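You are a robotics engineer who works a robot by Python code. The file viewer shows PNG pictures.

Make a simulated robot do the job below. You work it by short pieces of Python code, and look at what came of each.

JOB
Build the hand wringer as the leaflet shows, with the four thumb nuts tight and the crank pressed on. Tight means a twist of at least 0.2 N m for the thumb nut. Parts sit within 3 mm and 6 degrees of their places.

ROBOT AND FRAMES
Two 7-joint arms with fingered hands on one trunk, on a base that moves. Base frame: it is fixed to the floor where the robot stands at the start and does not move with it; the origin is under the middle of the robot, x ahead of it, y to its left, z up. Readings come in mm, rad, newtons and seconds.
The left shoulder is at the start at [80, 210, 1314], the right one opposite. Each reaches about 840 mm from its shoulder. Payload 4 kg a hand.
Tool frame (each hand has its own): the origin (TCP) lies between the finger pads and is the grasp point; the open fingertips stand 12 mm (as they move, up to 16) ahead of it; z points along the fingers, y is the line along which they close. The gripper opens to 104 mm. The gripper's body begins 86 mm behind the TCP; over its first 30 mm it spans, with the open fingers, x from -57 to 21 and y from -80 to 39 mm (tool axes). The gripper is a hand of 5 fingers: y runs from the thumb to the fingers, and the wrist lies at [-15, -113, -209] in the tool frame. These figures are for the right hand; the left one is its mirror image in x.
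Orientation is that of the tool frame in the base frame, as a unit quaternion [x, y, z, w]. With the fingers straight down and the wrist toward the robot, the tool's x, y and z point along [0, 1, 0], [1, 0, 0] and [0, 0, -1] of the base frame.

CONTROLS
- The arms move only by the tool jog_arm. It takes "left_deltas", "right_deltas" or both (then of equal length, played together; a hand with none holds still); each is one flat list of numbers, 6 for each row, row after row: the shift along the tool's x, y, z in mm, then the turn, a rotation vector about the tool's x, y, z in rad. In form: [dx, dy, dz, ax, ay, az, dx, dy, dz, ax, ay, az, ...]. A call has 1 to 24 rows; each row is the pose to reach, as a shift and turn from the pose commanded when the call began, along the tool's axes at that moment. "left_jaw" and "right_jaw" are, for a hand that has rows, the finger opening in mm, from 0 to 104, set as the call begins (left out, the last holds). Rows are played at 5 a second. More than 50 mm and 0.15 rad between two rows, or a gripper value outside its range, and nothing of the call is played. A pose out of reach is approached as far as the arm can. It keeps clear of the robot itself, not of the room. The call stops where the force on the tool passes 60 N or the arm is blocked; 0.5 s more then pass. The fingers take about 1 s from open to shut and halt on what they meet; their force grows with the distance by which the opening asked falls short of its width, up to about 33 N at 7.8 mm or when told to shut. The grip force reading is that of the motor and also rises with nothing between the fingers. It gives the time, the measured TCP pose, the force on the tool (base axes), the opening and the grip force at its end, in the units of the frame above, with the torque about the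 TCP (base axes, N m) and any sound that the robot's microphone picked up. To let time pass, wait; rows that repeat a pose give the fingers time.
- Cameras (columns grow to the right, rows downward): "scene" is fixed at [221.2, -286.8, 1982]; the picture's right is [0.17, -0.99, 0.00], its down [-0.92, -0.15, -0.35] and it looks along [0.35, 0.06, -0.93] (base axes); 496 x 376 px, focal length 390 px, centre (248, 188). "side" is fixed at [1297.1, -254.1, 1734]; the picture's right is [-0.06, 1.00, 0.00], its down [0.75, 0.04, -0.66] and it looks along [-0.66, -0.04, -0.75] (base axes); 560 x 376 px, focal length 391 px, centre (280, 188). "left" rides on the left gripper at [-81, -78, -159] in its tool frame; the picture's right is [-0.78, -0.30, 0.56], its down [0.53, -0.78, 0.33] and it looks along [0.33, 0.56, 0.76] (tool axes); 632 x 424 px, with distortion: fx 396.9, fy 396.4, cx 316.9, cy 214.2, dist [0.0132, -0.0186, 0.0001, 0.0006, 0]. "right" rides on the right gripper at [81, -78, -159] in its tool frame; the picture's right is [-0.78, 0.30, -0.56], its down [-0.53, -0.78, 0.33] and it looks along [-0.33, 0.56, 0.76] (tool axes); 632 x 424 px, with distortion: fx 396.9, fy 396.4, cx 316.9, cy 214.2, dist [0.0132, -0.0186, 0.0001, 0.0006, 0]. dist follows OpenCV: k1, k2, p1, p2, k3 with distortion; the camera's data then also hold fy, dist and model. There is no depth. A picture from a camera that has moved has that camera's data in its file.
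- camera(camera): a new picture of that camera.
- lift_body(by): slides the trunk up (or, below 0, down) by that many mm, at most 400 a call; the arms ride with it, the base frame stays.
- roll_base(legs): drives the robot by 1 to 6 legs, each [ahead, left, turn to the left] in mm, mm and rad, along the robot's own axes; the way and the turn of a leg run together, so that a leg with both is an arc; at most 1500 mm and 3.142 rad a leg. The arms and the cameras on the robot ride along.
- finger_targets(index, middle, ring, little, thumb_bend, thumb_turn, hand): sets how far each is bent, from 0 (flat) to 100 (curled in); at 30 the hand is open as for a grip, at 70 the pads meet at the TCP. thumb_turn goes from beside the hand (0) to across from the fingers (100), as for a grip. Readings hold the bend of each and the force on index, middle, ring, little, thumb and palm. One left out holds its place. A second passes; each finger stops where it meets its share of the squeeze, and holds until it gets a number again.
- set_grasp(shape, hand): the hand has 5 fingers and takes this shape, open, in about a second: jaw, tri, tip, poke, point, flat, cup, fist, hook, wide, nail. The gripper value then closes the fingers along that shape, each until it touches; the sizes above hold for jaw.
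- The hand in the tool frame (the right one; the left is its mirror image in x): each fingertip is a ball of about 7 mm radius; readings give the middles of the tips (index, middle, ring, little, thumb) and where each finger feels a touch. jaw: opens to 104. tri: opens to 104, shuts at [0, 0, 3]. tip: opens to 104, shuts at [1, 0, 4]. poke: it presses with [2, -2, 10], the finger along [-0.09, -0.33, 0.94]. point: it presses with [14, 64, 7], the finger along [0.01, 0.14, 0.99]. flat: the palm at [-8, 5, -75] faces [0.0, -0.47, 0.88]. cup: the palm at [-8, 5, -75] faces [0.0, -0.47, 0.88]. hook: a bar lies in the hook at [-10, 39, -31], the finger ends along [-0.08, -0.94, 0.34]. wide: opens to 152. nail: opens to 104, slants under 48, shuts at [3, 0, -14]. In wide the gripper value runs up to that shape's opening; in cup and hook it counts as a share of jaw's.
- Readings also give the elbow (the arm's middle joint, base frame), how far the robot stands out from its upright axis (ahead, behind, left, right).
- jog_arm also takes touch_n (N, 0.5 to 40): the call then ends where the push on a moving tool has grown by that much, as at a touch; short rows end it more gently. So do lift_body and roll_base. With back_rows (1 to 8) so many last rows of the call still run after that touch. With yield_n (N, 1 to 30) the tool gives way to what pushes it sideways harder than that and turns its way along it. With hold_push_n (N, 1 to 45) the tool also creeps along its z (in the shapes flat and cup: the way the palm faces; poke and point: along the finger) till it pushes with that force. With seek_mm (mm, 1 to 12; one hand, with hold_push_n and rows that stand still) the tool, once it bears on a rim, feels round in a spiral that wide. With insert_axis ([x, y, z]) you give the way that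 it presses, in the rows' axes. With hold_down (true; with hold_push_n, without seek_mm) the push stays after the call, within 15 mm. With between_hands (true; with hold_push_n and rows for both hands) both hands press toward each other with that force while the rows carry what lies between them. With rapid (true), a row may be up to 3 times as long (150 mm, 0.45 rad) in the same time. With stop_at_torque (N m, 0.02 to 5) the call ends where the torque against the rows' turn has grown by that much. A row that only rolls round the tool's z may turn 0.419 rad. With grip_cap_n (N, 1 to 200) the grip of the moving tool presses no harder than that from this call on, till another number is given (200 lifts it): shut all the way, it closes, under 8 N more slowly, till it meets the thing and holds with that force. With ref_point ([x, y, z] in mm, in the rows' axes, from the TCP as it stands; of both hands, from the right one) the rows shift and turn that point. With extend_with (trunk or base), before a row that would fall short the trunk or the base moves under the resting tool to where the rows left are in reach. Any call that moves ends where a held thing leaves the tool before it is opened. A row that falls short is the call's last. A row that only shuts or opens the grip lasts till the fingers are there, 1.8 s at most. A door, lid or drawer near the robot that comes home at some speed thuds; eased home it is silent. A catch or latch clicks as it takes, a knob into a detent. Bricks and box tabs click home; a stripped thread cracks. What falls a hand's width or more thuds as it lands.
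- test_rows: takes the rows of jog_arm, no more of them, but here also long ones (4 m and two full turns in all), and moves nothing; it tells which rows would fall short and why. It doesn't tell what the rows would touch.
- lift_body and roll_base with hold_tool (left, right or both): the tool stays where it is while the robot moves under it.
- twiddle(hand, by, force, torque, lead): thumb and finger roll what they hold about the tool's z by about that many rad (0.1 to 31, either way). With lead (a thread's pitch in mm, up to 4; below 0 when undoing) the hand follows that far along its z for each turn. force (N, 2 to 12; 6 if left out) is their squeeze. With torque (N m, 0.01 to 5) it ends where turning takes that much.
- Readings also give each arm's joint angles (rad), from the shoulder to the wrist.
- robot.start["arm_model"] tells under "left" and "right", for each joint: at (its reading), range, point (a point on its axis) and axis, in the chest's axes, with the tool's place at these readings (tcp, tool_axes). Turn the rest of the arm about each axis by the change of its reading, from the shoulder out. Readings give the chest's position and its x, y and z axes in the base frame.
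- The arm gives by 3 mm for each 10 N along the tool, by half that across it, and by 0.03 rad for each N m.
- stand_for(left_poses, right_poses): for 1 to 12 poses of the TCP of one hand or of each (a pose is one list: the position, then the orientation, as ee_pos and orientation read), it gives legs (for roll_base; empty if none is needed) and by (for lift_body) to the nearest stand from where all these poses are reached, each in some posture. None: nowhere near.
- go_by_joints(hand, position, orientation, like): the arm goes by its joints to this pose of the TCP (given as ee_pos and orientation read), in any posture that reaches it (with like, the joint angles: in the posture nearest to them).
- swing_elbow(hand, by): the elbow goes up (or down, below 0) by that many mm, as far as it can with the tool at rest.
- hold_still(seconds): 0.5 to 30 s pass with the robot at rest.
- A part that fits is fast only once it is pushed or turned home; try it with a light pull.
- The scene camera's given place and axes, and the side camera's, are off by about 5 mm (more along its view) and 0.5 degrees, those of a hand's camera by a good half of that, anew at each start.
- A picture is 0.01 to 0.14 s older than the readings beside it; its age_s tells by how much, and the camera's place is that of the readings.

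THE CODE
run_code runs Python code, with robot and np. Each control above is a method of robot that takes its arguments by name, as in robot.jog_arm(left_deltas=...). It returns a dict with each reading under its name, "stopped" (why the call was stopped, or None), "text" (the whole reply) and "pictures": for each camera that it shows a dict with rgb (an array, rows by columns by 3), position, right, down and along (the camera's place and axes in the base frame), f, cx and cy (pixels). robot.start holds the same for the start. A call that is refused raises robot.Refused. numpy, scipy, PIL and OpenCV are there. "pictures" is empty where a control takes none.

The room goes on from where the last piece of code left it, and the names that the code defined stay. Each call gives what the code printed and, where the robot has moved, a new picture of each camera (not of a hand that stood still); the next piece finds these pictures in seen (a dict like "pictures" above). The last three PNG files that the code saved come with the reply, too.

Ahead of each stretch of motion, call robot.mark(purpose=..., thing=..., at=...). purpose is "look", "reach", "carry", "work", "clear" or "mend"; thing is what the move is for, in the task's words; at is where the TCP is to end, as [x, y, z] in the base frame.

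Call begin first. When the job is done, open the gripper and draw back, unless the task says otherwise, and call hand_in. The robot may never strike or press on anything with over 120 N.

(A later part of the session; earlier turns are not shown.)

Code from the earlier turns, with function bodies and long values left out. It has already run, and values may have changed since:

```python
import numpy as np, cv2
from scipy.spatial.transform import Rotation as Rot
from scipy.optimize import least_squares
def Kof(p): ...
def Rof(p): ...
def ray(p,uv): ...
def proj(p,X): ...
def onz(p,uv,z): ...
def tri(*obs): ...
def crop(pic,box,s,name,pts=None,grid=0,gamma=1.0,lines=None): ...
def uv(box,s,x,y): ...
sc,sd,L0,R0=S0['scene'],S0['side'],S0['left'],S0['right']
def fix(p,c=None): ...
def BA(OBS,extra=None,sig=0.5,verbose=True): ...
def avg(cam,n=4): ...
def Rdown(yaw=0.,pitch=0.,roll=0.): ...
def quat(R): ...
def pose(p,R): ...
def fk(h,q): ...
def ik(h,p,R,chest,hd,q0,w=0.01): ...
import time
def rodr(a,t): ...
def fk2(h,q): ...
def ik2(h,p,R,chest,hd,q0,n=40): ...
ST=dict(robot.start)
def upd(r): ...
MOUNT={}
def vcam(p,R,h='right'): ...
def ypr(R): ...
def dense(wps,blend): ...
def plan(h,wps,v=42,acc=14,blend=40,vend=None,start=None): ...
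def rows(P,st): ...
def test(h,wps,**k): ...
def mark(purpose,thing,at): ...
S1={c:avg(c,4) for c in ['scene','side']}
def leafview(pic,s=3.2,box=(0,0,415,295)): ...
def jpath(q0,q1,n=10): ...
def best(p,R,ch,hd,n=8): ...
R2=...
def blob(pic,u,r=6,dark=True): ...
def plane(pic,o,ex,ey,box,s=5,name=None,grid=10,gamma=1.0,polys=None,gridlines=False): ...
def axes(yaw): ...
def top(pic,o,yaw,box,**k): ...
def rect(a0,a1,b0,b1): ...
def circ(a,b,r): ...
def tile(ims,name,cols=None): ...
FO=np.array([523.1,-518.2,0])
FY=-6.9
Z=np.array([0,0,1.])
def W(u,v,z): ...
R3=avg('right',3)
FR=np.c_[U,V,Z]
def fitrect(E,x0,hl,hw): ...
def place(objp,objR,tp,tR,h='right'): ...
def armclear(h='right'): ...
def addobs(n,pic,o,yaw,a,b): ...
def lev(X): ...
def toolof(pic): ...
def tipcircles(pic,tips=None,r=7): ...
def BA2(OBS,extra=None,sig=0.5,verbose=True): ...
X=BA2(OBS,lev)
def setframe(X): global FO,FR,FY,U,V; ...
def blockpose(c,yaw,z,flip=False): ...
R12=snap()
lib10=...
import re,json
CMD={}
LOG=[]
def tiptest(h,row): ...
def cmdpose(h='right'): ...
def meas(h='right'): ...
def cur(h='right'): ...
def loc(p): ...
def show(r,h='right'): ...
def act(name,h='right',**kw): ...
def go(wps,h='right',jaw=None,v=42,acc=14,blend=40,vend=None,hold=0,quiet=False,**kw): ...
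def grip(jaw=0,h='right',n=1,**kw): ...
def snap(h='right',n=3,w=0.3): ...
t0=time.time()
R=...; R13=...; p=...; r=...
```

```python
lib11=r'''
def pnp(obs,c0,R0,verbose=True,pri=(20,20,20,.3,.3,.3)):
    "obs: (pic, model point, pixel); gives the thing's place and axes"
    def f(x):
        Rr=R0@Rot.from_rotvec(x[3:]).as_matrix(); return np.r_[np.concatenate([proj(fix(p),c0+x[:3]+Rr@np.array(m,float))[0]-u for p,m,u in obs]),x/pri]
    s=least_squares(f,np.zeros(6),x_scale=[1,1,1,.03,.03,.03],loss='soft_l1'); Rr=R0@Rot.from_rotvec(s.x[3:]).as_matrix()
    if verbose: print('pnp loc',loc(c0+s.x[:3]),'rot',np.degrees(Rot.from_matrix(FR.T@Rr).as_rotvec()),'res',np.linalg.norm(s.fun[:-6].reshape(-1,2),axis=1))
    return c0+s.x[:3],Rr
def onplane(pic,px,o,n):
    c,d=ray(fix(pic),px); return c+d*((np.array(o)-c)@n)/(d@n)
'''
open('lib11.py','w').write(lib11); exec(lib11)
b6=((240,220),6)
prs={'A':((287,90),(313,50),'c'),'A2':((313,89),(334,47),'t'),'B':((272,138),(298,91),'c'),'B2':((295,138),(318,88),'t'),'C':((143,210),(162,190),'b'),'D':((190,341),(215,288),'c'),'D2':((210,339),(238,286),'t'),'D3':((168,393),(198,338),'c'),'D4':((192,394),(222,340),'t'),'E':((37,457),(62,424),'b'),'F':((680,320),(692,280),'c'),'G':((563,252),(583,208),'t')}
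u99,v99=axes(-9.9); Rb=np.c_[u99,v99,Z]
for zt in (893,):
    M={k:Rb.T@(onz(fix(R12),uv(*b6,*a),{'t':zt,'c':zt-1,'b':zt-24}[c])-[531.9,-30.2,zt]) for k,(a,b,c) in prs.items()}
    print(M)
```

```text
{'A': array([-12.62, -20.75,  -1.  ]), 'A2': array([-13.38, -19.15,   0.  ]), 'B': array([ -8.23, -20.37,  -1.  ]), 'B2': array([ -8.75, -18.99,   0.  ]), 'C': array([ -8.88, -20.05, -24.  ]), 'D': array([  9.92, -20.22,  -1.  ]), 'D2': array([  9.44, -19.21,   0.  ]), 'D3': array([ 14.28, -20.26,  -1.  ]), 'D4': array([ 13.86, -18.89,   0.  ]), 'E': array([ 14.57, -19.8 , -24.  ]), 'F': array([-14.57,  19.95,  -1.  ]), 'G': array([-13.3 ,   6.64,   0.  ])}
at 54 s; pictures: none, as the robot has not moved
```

```python
def blockmodel(H):
    return dict(A=(-13.7,-20,-1),A2=(-13.7,-19,0),B=(-9,-20,-1),B2=(-9,-19,0),C=(-9.1,-20,-H),D=(9,-20,-1),D2=(9,-19,0),D3=(13.7,-20,-1),D4=(13.7,-19,0),E=(13.8,-20,-H),F=(-13.7,20,-1),G=(-13.7,6.8,0),E2=(13.8,20,-H),F2=(13.7,20,-1))
BM=blockmodel(24)
c0,Ra=pnp([(R12,BM[k],uv(*b6,*a)) for k,(a,b,c) in prs.items()],np.array([531.9,-30.2,893]),Rb); print(c0,np.degrees(Rot.from_matrix(Rb.T@Ra).as_rotvec()))
c1,Ra1=pnp([(R13,BM[k],uv(*b6,*b)) for k,(a,b,c) in prs.items()],W(-127,0,1081),FR)
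def blockwire(c,R,H):
    o=[(-13.7,-20),(-9,-20),(-9,-12.7),(9,-12.7),(9,-20),(13.7,-20),(13.7,20),(9,20),(9,12.7),(-9,12.7),(-9,20),(-13.7,20),(-13.7,-20)]
    L=[[c+R@np.array([a,b,z]) for a,b in o] for z in(0,-H)]
    return L+[[c+R@np.array([a,b,z]) for z in(0,-H)] for a,b in o if abs(a)>13]
def cheekwire(u0,zt=1030.5):
    L=[]
    for s in(-1,1):
        L.append([W(u0+a,s*b,zt) for a,b in rect(-7.8,7.8,16,40)])
        for a in(-7.8,7.8): L+=[[W(u0+a,s*16,zt),W(u0+a,s*13.3,zt-5),W(u0+a,s*13.3,921),W(u0+a,0,921)],[W(u0+a,s*40,zt),W(u0+a,s*40,921)]]
        L.append([W(u0+a,s*28+b,1060.5) for a,b in circ(0,0,3)])
    return L
crop(fix(R13),(140,220,370,360),6,'a.png',gamma=.5,lines=blockwire(c1,Ra1,24)+cheekwire(-125))
```

```text
pnp loc [-488.01  -48.07  893.24] rot [ 0.87  0.1  -2.5 ] res [1.08 0.62 0.39 0.86 0.52 0.72 0.31 0.39 0.91 0.52 0.95 0.82]
[531.62 -30.43 893.24] [0.87 0.12 0.74]
pnp loc [-127.     -1.24 1082.26] rot [ 1.71 -3.39  0.26] res [0.72 0.74 0.5  1.41 0.45 1.31 0.29 0.53 0.5  0.58 1.45 0.18]
at 54 s; pictures: a.png
```

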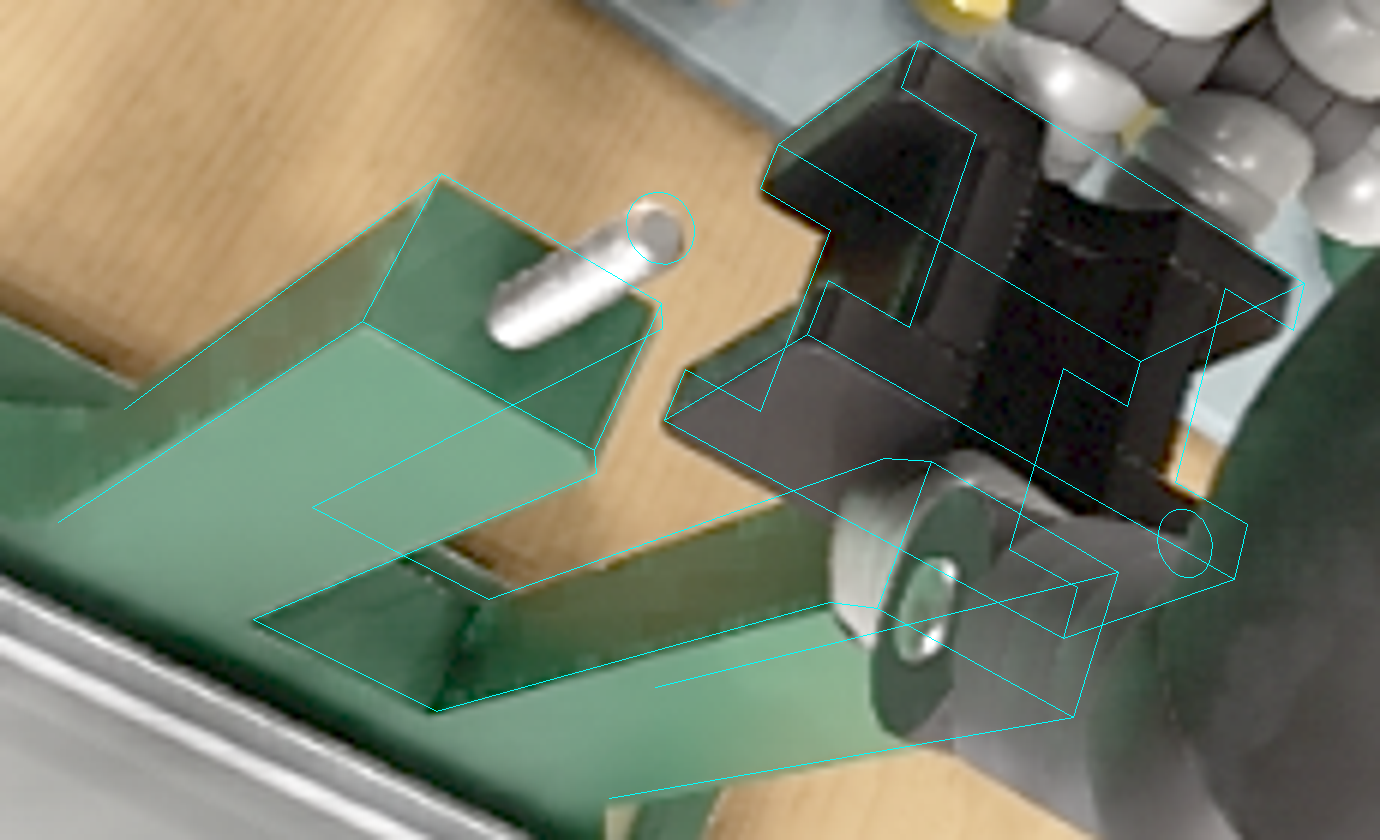

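```python
Rc_=Ra1@Rot.from_rotvec(np.radians([-0.8,0,0])).as_matrix()
pt,Rt=place(c1,Rc_,W(-125,0,1062),FR); print(loc(pt),ypr(Rt))
r=go([(pt,Rt)],v=10,acc=6,quiet=True)
r=go([(pt-Z*58,Rt)],v=8,acc=4,touch_n=4)
R14=snap()
crop(fix(R14),(140,120,470,424),4,'a.png',gamma=.5,lines=cheekwire(-125))
```

```text
[-121.83    1.11 1054.53] [83.1 -3.4  0.9]
t 57.8 | cmd [ 538.03 -399.85  996.53] loc [-121.83    1.11  996.53] ypr [83.1 -3.4  0.9] read-cmd [-0.63 -1.25  0.37] [-0.11  0.1  -0.1 ] 
    F [2.0, -0.3, -0.1] T [0.0, -0.03, 0.01] w 21.8 ff [17.5, 8.7, 0.0, 0.0, 25.8, 0.0] elbow [241.8, -504.3, 1187.6]
    pic-cmd [-0.55 -0.25  0.38] [0.11 0.21 0.12]
at 58 s; pictures: scene, right, side, a.png
```

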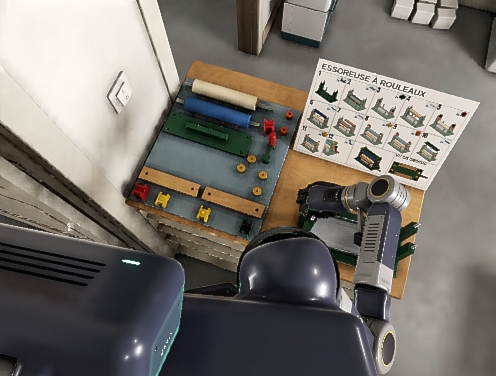

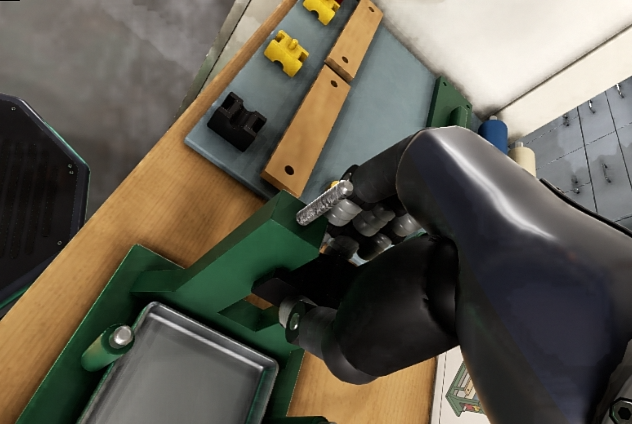

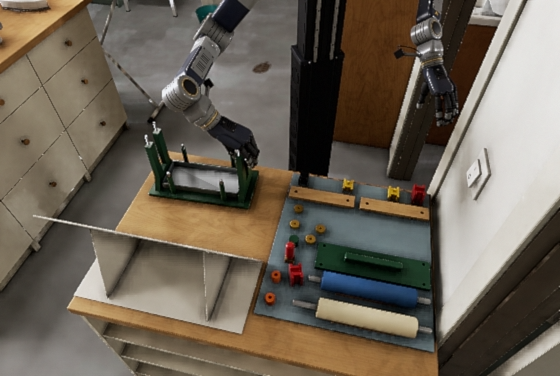

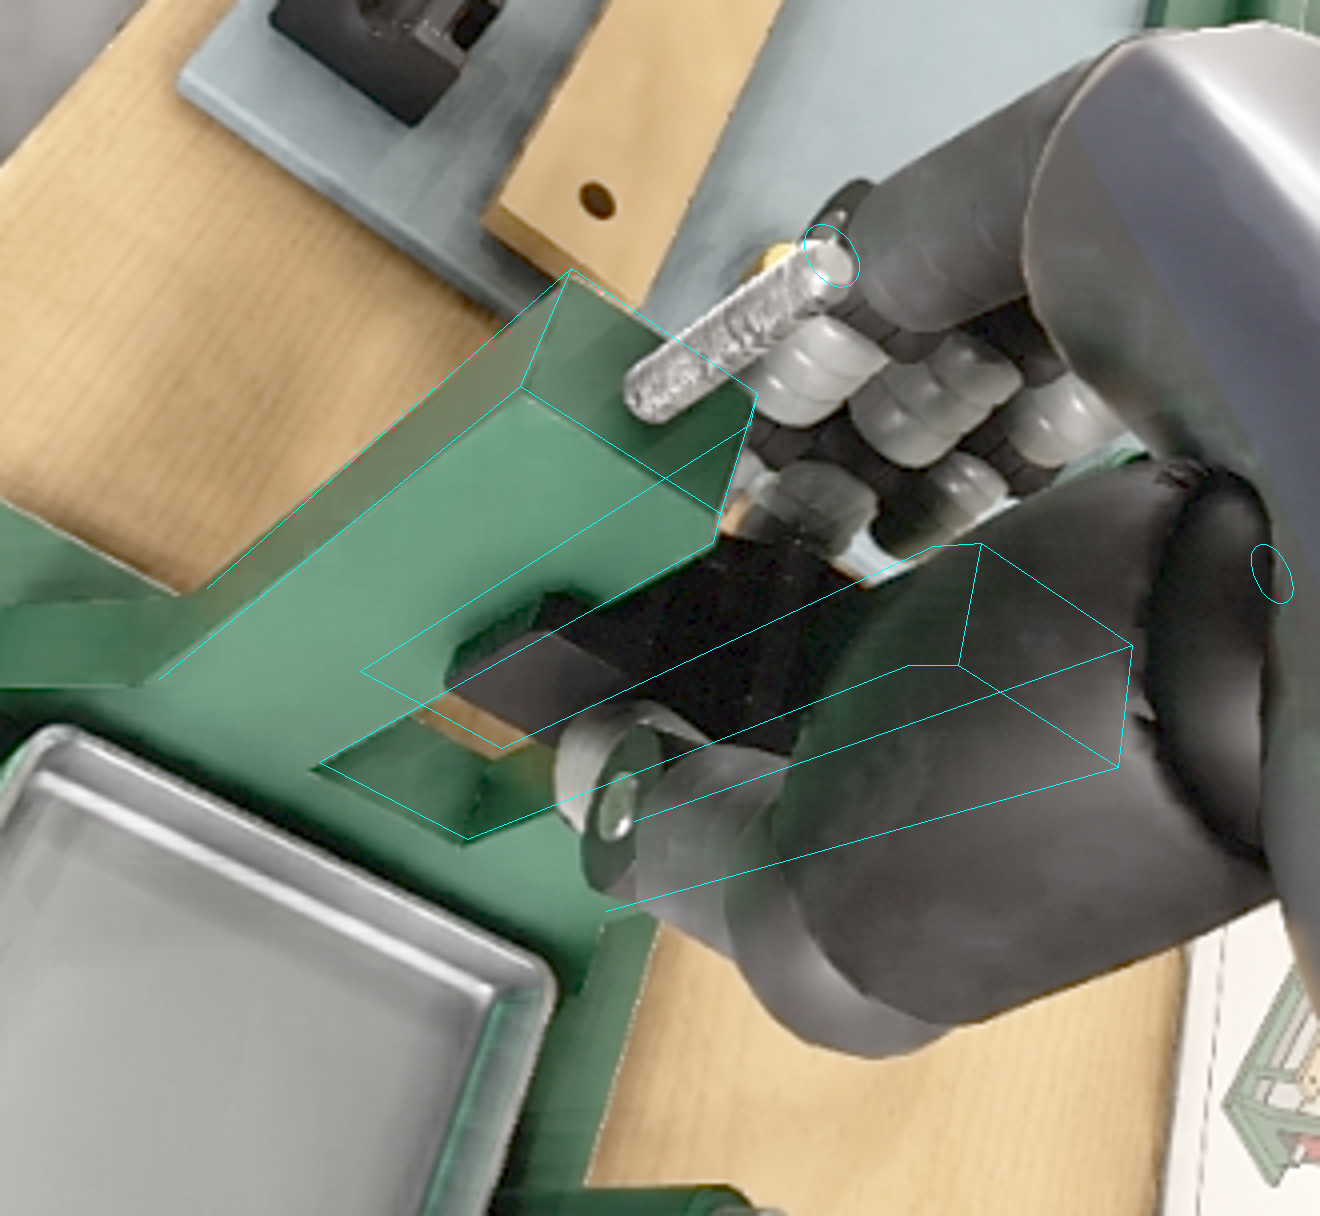

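```python
p,R=cur()
r=go([(p-Z*8,R)],v=4,acc=4,touch_n=3)
mark('clear','black bearing block',W(-122,0,1095))
r=grip(44)
R15=snap()
crop(fix(R15),(140,120,470,424),4,'a.png',gamma=.5,lines=blockwire(W(-125,0,945),FR,24))
```

```text
t 58.6 | cmd [ 538.03 -399.85  988.53] loc [-121.83    1.11  988.53] ypr [83.1 -3.4  0.9] read-cmd [-0.03 -1.15 -0.03] [-0.11  0.1  -0.1 ] 
    F [1.8, 0.3, -0.1] T [-0.01, 0.02, 0.0] w 21.8 ff [17.4, 8.8, 0.0, 0.0, 25.9, 0.0] elbow [240.8, -498.3, 1187.3]
t 60.8 | cmd [ 538.03 -399.85  988.53] loc [-121.83    1.11  988.53] ypr [83.1 -3.4  0.9] read-cmd [-1.73 -0.05 -0.13] [0.01 0.09 0.01] 
    F [0.0, 0.1, -0.5] T [0.0, -0.03, -0.03] w 44.9 ff [0.0, 0.1, 0.1, 0.0, 0.1, 0.0] elbow [240.8, -498.3, 1187.3]
    tips [[6.3, 30.3, 4.0], [-11.0, 29.0, 3.6], [-26.6, 30.0, 0.5], [-43.9, 31.8, -12.3], [0.4, -29.7, 3.0]] [52.0, 53.0, 53.0, 53.0, 53.0, 100.0]
    pic-cmd [-1.85 -0.56  1.35] [ 0.03  0.16 -0.07]
at 61 s; pictures: scene, right, side, a.png
```

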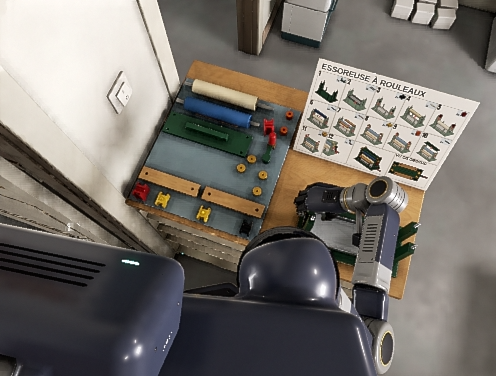

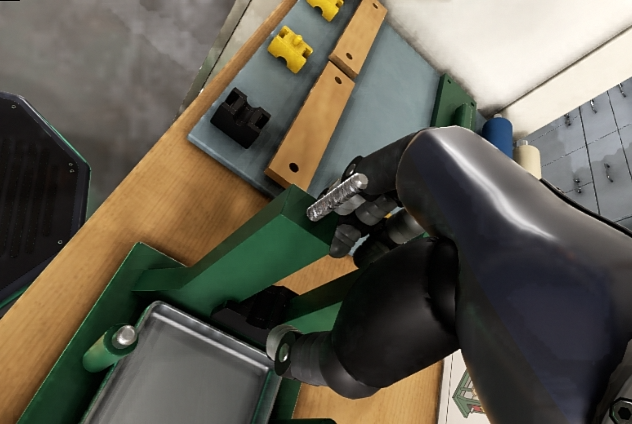

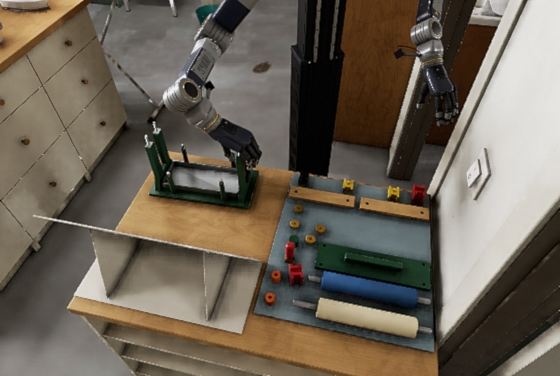

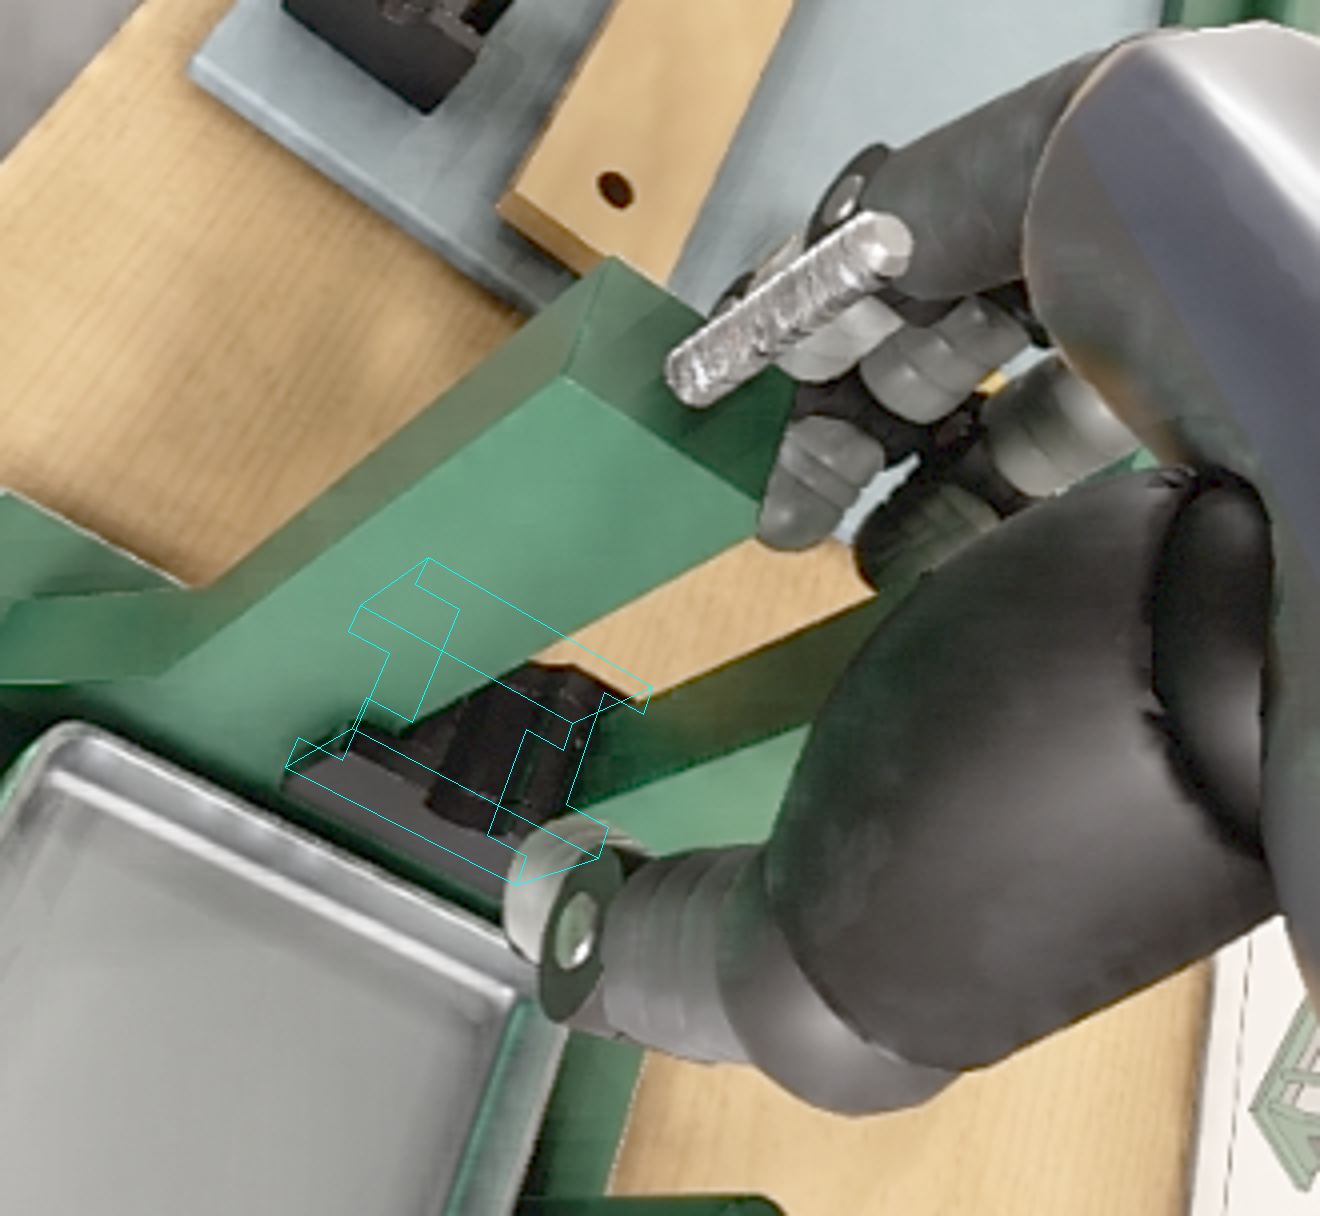

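```python
ims=[top(p,[499,-225,893],-10,(-30,40,-40,30),s=7,grid=10,gamma=.5,polys=[rect(-13.7,13.7,-20,20)]) for p in (R15,R13,S1['scene'])]
ims+=[top(p,[519.5,-95,888],-10,(-30,40,-40,30),s=7,grid=10,gamma=.9,polys=[rect(-13.7,13.7,-20,20)]) for p in (R15,R13,L0)]
tile(ims,'a.png',3)
```

```text
at 61 s; pictures: a.png
```

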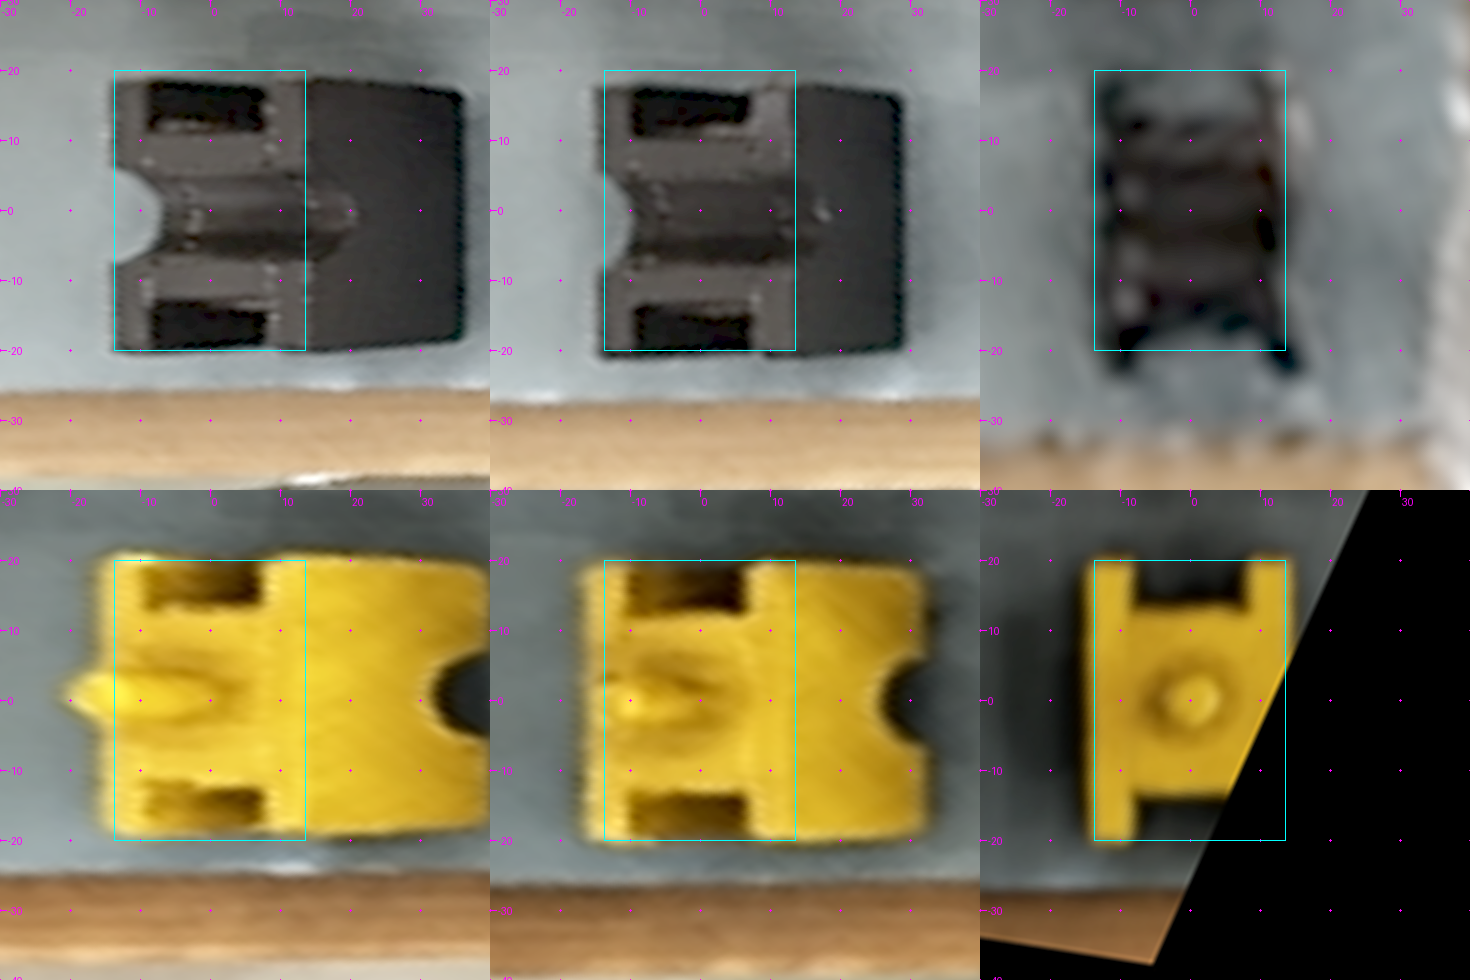

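```python
B2=np.array([498.1,-224.0]); p,R=cur()
def test(h,wps,**k):
    P=plan(h,wps,**k); idx=np.unique(np.linspace(0,len(P)-1,min(24,len(P))).round().astype(int))
    t=robot.test_rows(**{h+'_deltas':rows([P[i] for i in idx],cur(h))})['text']; print(len(P),'rows:',t.split('\n')[0]); return t
g,Rg=blockpose(B2,-10,886.5)
test('right',[(p+Z*110,R),(g+Z*200,Rg),(g,Rg),(g+Z*220,Rg),(W(125,0,1100),Rdown(FY+90)),(W(125,0,988),Rdown(FY+90))],blend=20)
g2,Rg2=blockpose(B2,-10,886.5,True)
test('right',[(p+Z*110,R),([520,-310,1100],Rdown(-10)),(g2+Z*150,Rg2),(g2,Rg2)],blend=20)
test('right',[(p+Z*110,R),(g+Z*200,Rg),(g,Rg),(g+Z*220,Rg),(W(-80,0,1110),Rdown(0)),(W(125,0,1100),Rdown(FY-90)),(W(125,0,988),Rdown(FY-90))],blend=20)
```

```text
31 rows: every row is in reach
31 rows: right hand would fall short: row 21, 22, 23, 24 (row 21: joint 1 at its end (1 is at the shoulder); short by 9.0 mm and 1.955 rad; another posture of the arm reaches the last pose; with extend_with the robot looks for a place from which the rows are in reach)
43 rows: every row is in reach
at 61 s; pictures: scene, side
```

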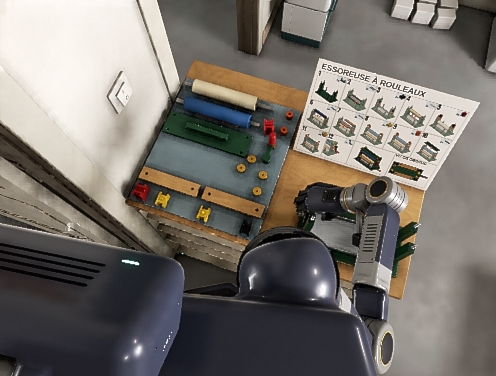

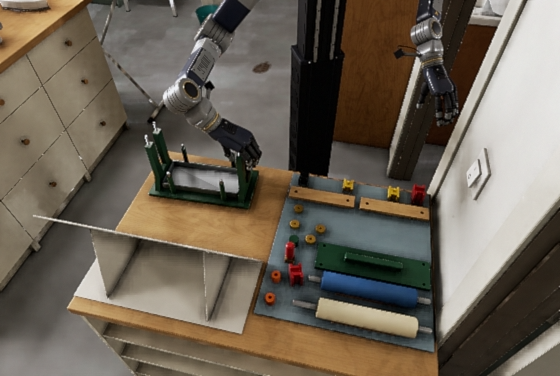

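```python
def blockpose(c,yaw,z,pitch=-2.5):
    R=Rdown(yaw+90,pitch); return np.array([c[0],c[1],z])+1.5*R[:,0],R
g,Rg=blockpose(B2,-10,884.5); p,R=cur()
mark('reach','black bearing block',g)
r=go([(p+Z*115,R,25),(g+Z*200,Rg,70),(g+Z*45,Rg)],vend=10); print(armclear())
r=go([(g,Rg)],v=14,acc=10,vend=5)
R16=snap()
tile([top(R16,[498.1,-224,892.5],-10,(-40,40,-40,40),s=8,grid=10,gamma=.5,polys=[rect(-13.7,13.7,-20,20)])],'a.png')
```

```text
t 63.8 | cmd [ 496.62 -223.74  929.5 ] loc [-291.95  -60.42  929.5 ] ypr [80.  -2.5  0. ] read-cmd [ 0.28  1.04 -0.6 ] [-0.18  0.24 -0.21] 
    F [-0.1, -0.3, 0.8] T [-0.02, -0.01, 0.0] w 44.9 ff [0.0, 0.0, 0.0, 0.1, 0.0, 0.1] elbow [221.3, -472.8, 1177.6]
(array([ 218., -472., 1175.]), array([ 486., -344., 1135.]), 93)
t 65.3 | cmd [ 496.62 -223.74  884.5 ] loc [-291.95  -60.42  884.5 ] ypr [80.  -2.5  0. ] read-cmd [-1.02  1.14 -0.2 ] [-0.18  0.24 -0.21] 
    F [0.5, -0.2, -0.1] T [0.05, -0.04, 0.01] w 44.9 ff [0.0, 0.0, 0.0, 0.0, 0.0, 0.0] elbow [222.5, -465.9, 1167.9]
    pic-cmd [-2.38  0.83  1.8 ] [-0.17  0.13 -0.02]
at 65 s; pictures: scene, right, side, a.png
```

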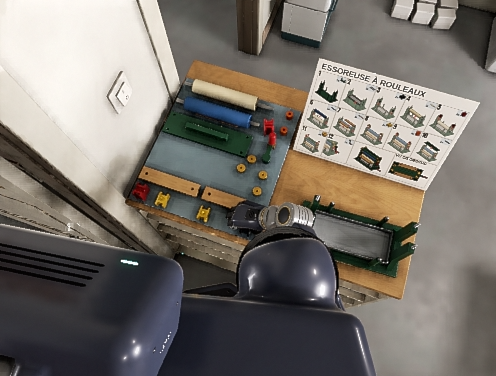

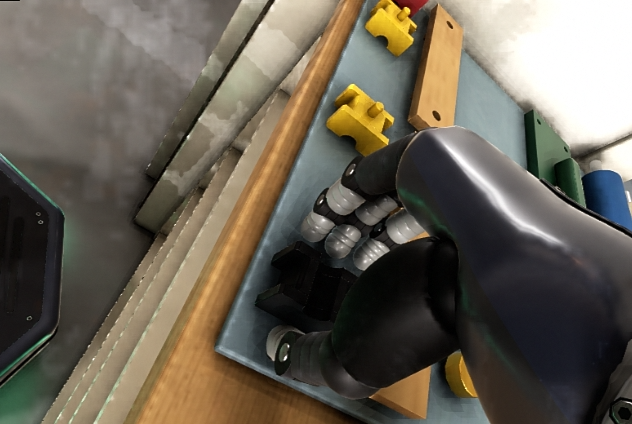

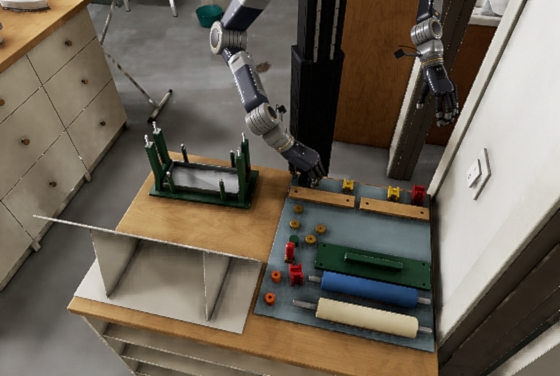

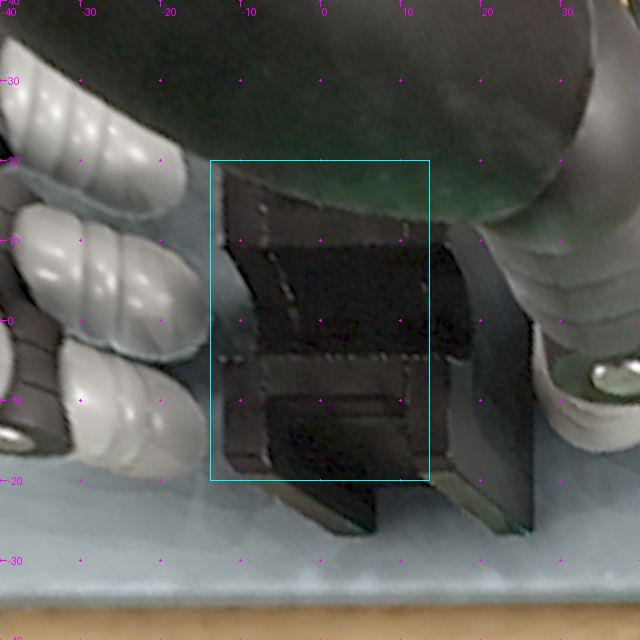

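```python
r=act('finger_targets',index=72,middle=72,thumb_bend=72,hand='right'); print(r['right_fingertips'])
def heldmid():
    t=np.array(ST['right_fingertips']); return (0.63*t[0,1]+0.37*t[1,1]+t[4,1])/2
if r['right_finger forces'][4]>8:
    mark('carry','black bearing block',W(125,0,989))
    p,R=cur(); Rs=Rdown(FY+90,-2.5)
    tgt=W(125,0,1062)-(heldmid()-0.3)*Rs[:,1]
    w=[(p+Z*225,R,70),(tgt+Z*48,Rs,30),(tgt,Rs)]
    r=go(w,vend=10); print(armclear(),r['right_joint angles'])
    R17=snap(n=4)
    tile([crop(R17,(240,220,365,335),6,None,gamma=.45,grid=10),crop(fix(R17),(150,190,337,362),4,None,gamma=.6,lines=cheekwire(125))],'a.png')
```

```text
t 66.4 | cmd [ 496.62 -223.74  884.5 ] loc [-291.95  -60.42  884.5 ] ypr [80.  -2.5  0. ] read-cmd [-1.12  0.14  1.  ] [ 0.04  0.1  -0.1 ] 
    F [-1.6, 0.5, 3.3] T [0.01, -0.02, -0.02] w 22.5 ff [11.7, 11.6, 0.0, 0.0, 23.7, 0.0] elbow [222.5, -465.9, 1167.9]
[[7.8, 23.6, 7.1], [-11.7, 22.2, 7.5], [-26.6, 30.0, 0.5], [-43.9, 31.8, -12.3], [1.2, -13.8, 5.4]]
t 71.0 | cmd [ 507.82 -649.19 1061.81] loc [ 129.34    0.   1061.81] ypr [83.3 -2.5  0. ] read-cmd [ 0.68  0.59 -1.11] [-0.19  0.16 -0.11] 
    F [-0.3, -0.8, -0.3] T [-0.03, 0.0, 0.0] w 22.6 ff [9.3, 12.9, 0.0, 0.0, 22.4, 0.0] elbow [271.8, -587.3, 1283.0]
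(array([ 268., -587., 1284.]), array([ 505., -771., 1268.]), 230) [-1.206, -1.105, 1.84, 0.904, 1.621, -1.859, -2.112]
    pic-cmd [-2.06  1.02  0.17] [-0.11  0.18 -0.1 ]
at 71 s; pictures: scene, right, side, a.png
```

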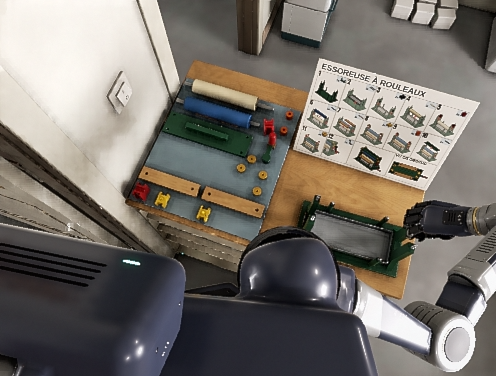

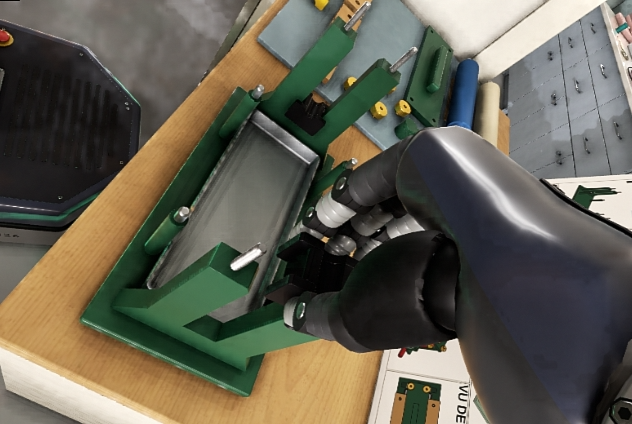

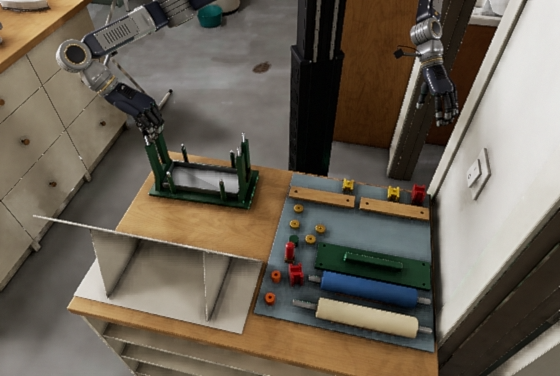

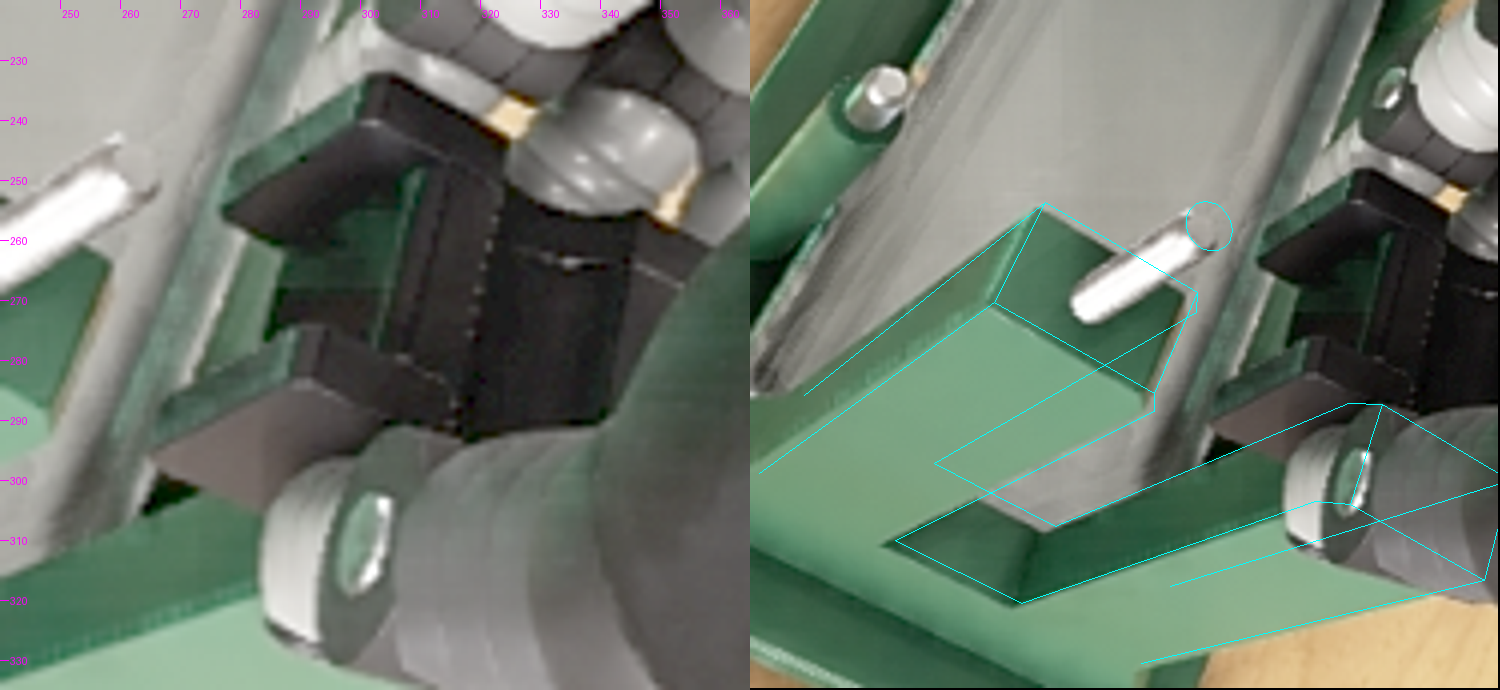

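```python
ob={'A':(363,78),'A2':(386,73),'B':(360,124),'B2':(381,120),'C':(223,211),'D':(299,330),'D2':(324,325),'D3':(290,386),'D4':(314,381),'E':(151,455),'G':(640,211)}
c1,Ra1=pnp([(R17,BM[k],uv(*b6,*b)) for k,b in ob.items()],W(125,0,1070),FR)
b4=((150,190),4)
print([loc(onz(fix(R17),uv(*b4,x-750,y),z)) for x,y,z in [(1040,206,1030.5),(992,304,1030.5),(1190,291,1030.5),(1146,395,1030.5),(1207,228,1060.5),(884,543,919),(1014,607,919)]])
crop(fix(R17),(170,210,370,360),6,'a.png',gamma=.5,lines=blockwire(c1,Ra1,24))
```

```text
pnp loc [ 123.25    5.32 1068.76] rot [ 1.68 -0.08  5.31] res [1.44 0.52 0.32 1.28 0.26 1.3  0.41 0.64 1.   0.1  0.43]
[array([ 118.09,  -40.43, 1030.5 ]), array([ 133.15,  -40.17, 1030.5 ]), array([ 117.5 ,  -17.05, 1030.5 ]), array([ 133.6 ,  -17.01, 1030.5 ]), array([ 125.38,  -28.18, 1060.5 ]), array([133.45, -14.51, 919.  ]), array([133.38,  12.78, 919.  ])]
at 71 s; pictures: a.png
```

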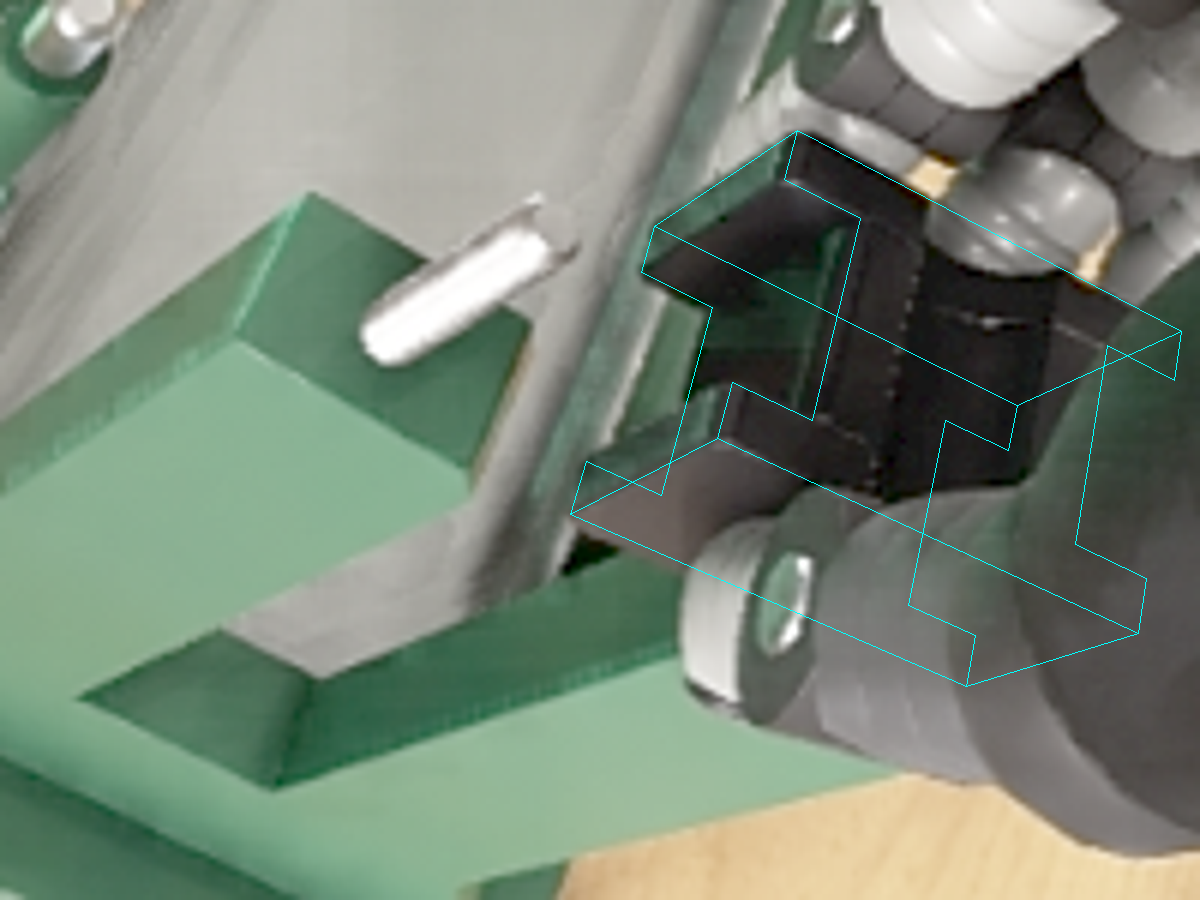

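```python
def slot(c1,Ra1,target,zend,touch=4):
    pt,Rt=place(c1,Ra1,target,FR); print('aim',loc(pt),ypr(Rt))
    go([(pt,Rt)],v=10,acc=6,quiet=True)
    return go([(np.r_[pt[:2],zend],Rt)],v=8,acc=4,touch_n=touch)
r=slot(c1,Ra1@Rot.from_rotvec(np.radians([-0.8,0,0])).as_matrix(),W(125.5,-0.4,1062),990)
if not r['stopped']:
    mark('clear','black bearing block',W(130,0,1100))
    r=grip(46)
R18=snap()
crop(fix(R18),(140,120,470,424),4,'a.png',gamma=.5,lines=blockwire(W(125.5,-0.4,943),FR,24))
```

```text
aim [ 131.05   -6.37 1055.12] [78.  -2.6  0.9]
t 75.2 | cmd [ 501.29 -650.16  990.  ] loc [131.05  -6.37 990.  ] ypr [78.  -2.6  0.9] read-cmd [0.71 1.26 0.2 ] [ 0.1  -0.05  0.15] 
    F [-0.2, -0.1, 0.1] T [0.02, 0.01, 0.05] w 22.6 ff [9.2, 13.1, 0.1, 0.0, 22.3, 0.0] elbow [278.0, -574.5, 1260.1]
t 76.7 | cmd [ 501.29 -650.16  990.  ] loc [131.05  -6.37 990.  ] ypr [78.  -2.6  0.9] read-cmd [1.01 0.06 1.5 ] [ 0.08 -0.17  0.15] 
    F [0.7, 0.3, 0.7] T [-0.02, 0.03, 0.01] w 48.1 ff [0.1, 0.0, 0.0, 0.0, 0.1, 0.0] elbow [278.0, -574.5, 1260.1]
    tips [[6.4, 31.2, 4.2], [-10.6, 31.8, 3.5], [-27.1, 39.6, 0.1], [-42.0, 41.3, -11.3], [-0.4, -31.0, 2.7]] [52.0, 52.0, 45.0, 44.0, 50.0, 100.0]
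    pic-cmd [-2.21  0.71  1.62] [ 0.09 -0.07  0.19]
at 77 s; pictures: scene, right, side, a.png
```

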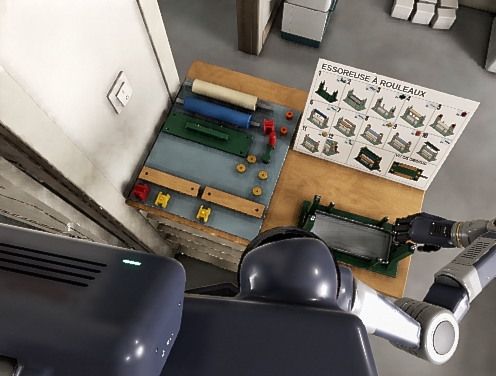

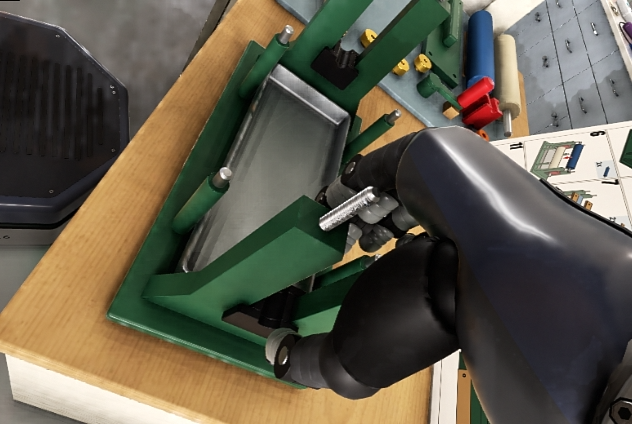

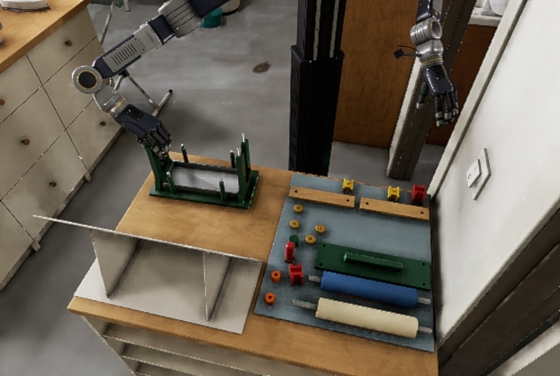

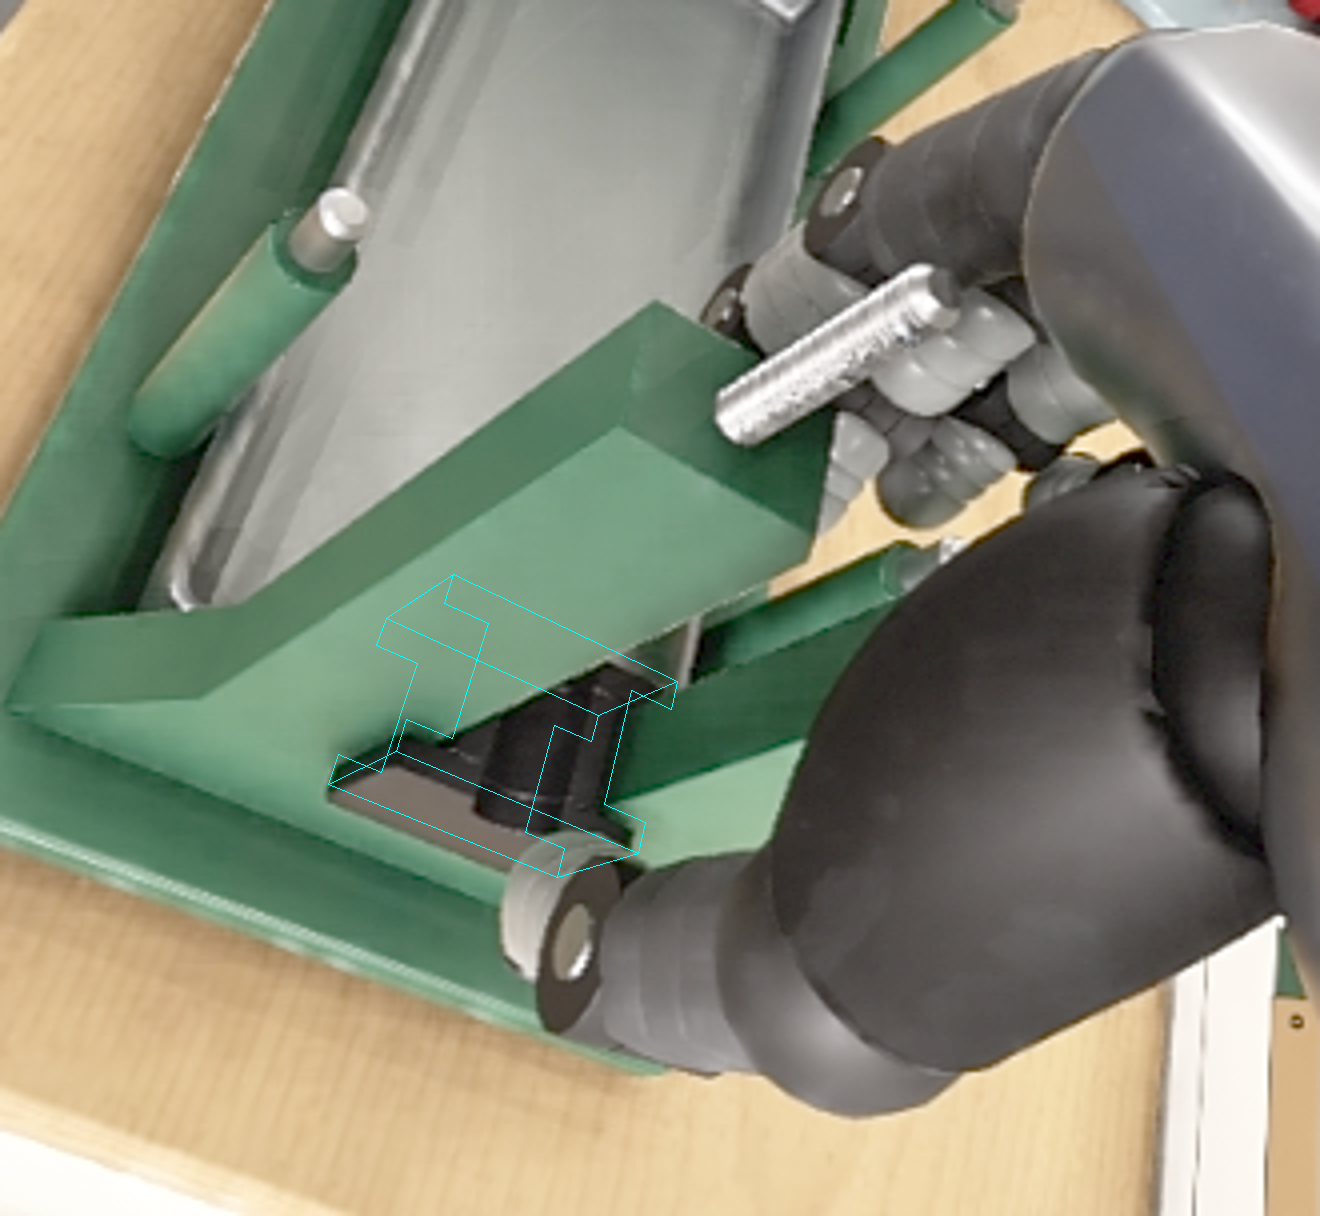

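```python
oc=np.array([890,-80,893.])
tile([top(p,oc,-10,(-175,185,-60,65),s=3.8,grid=10,gamma=.8) for p in (R2,L0,S1['scene'])],'a.png',1)
tile([top(p,oc,-10,(-175,185,-60,65),s=3.8,grid=10,gamma=.8) for p in (S1['side'],R3,R18)],'b.png',1)
```

```text
at 77 s; pictures: a.png, b.png
```

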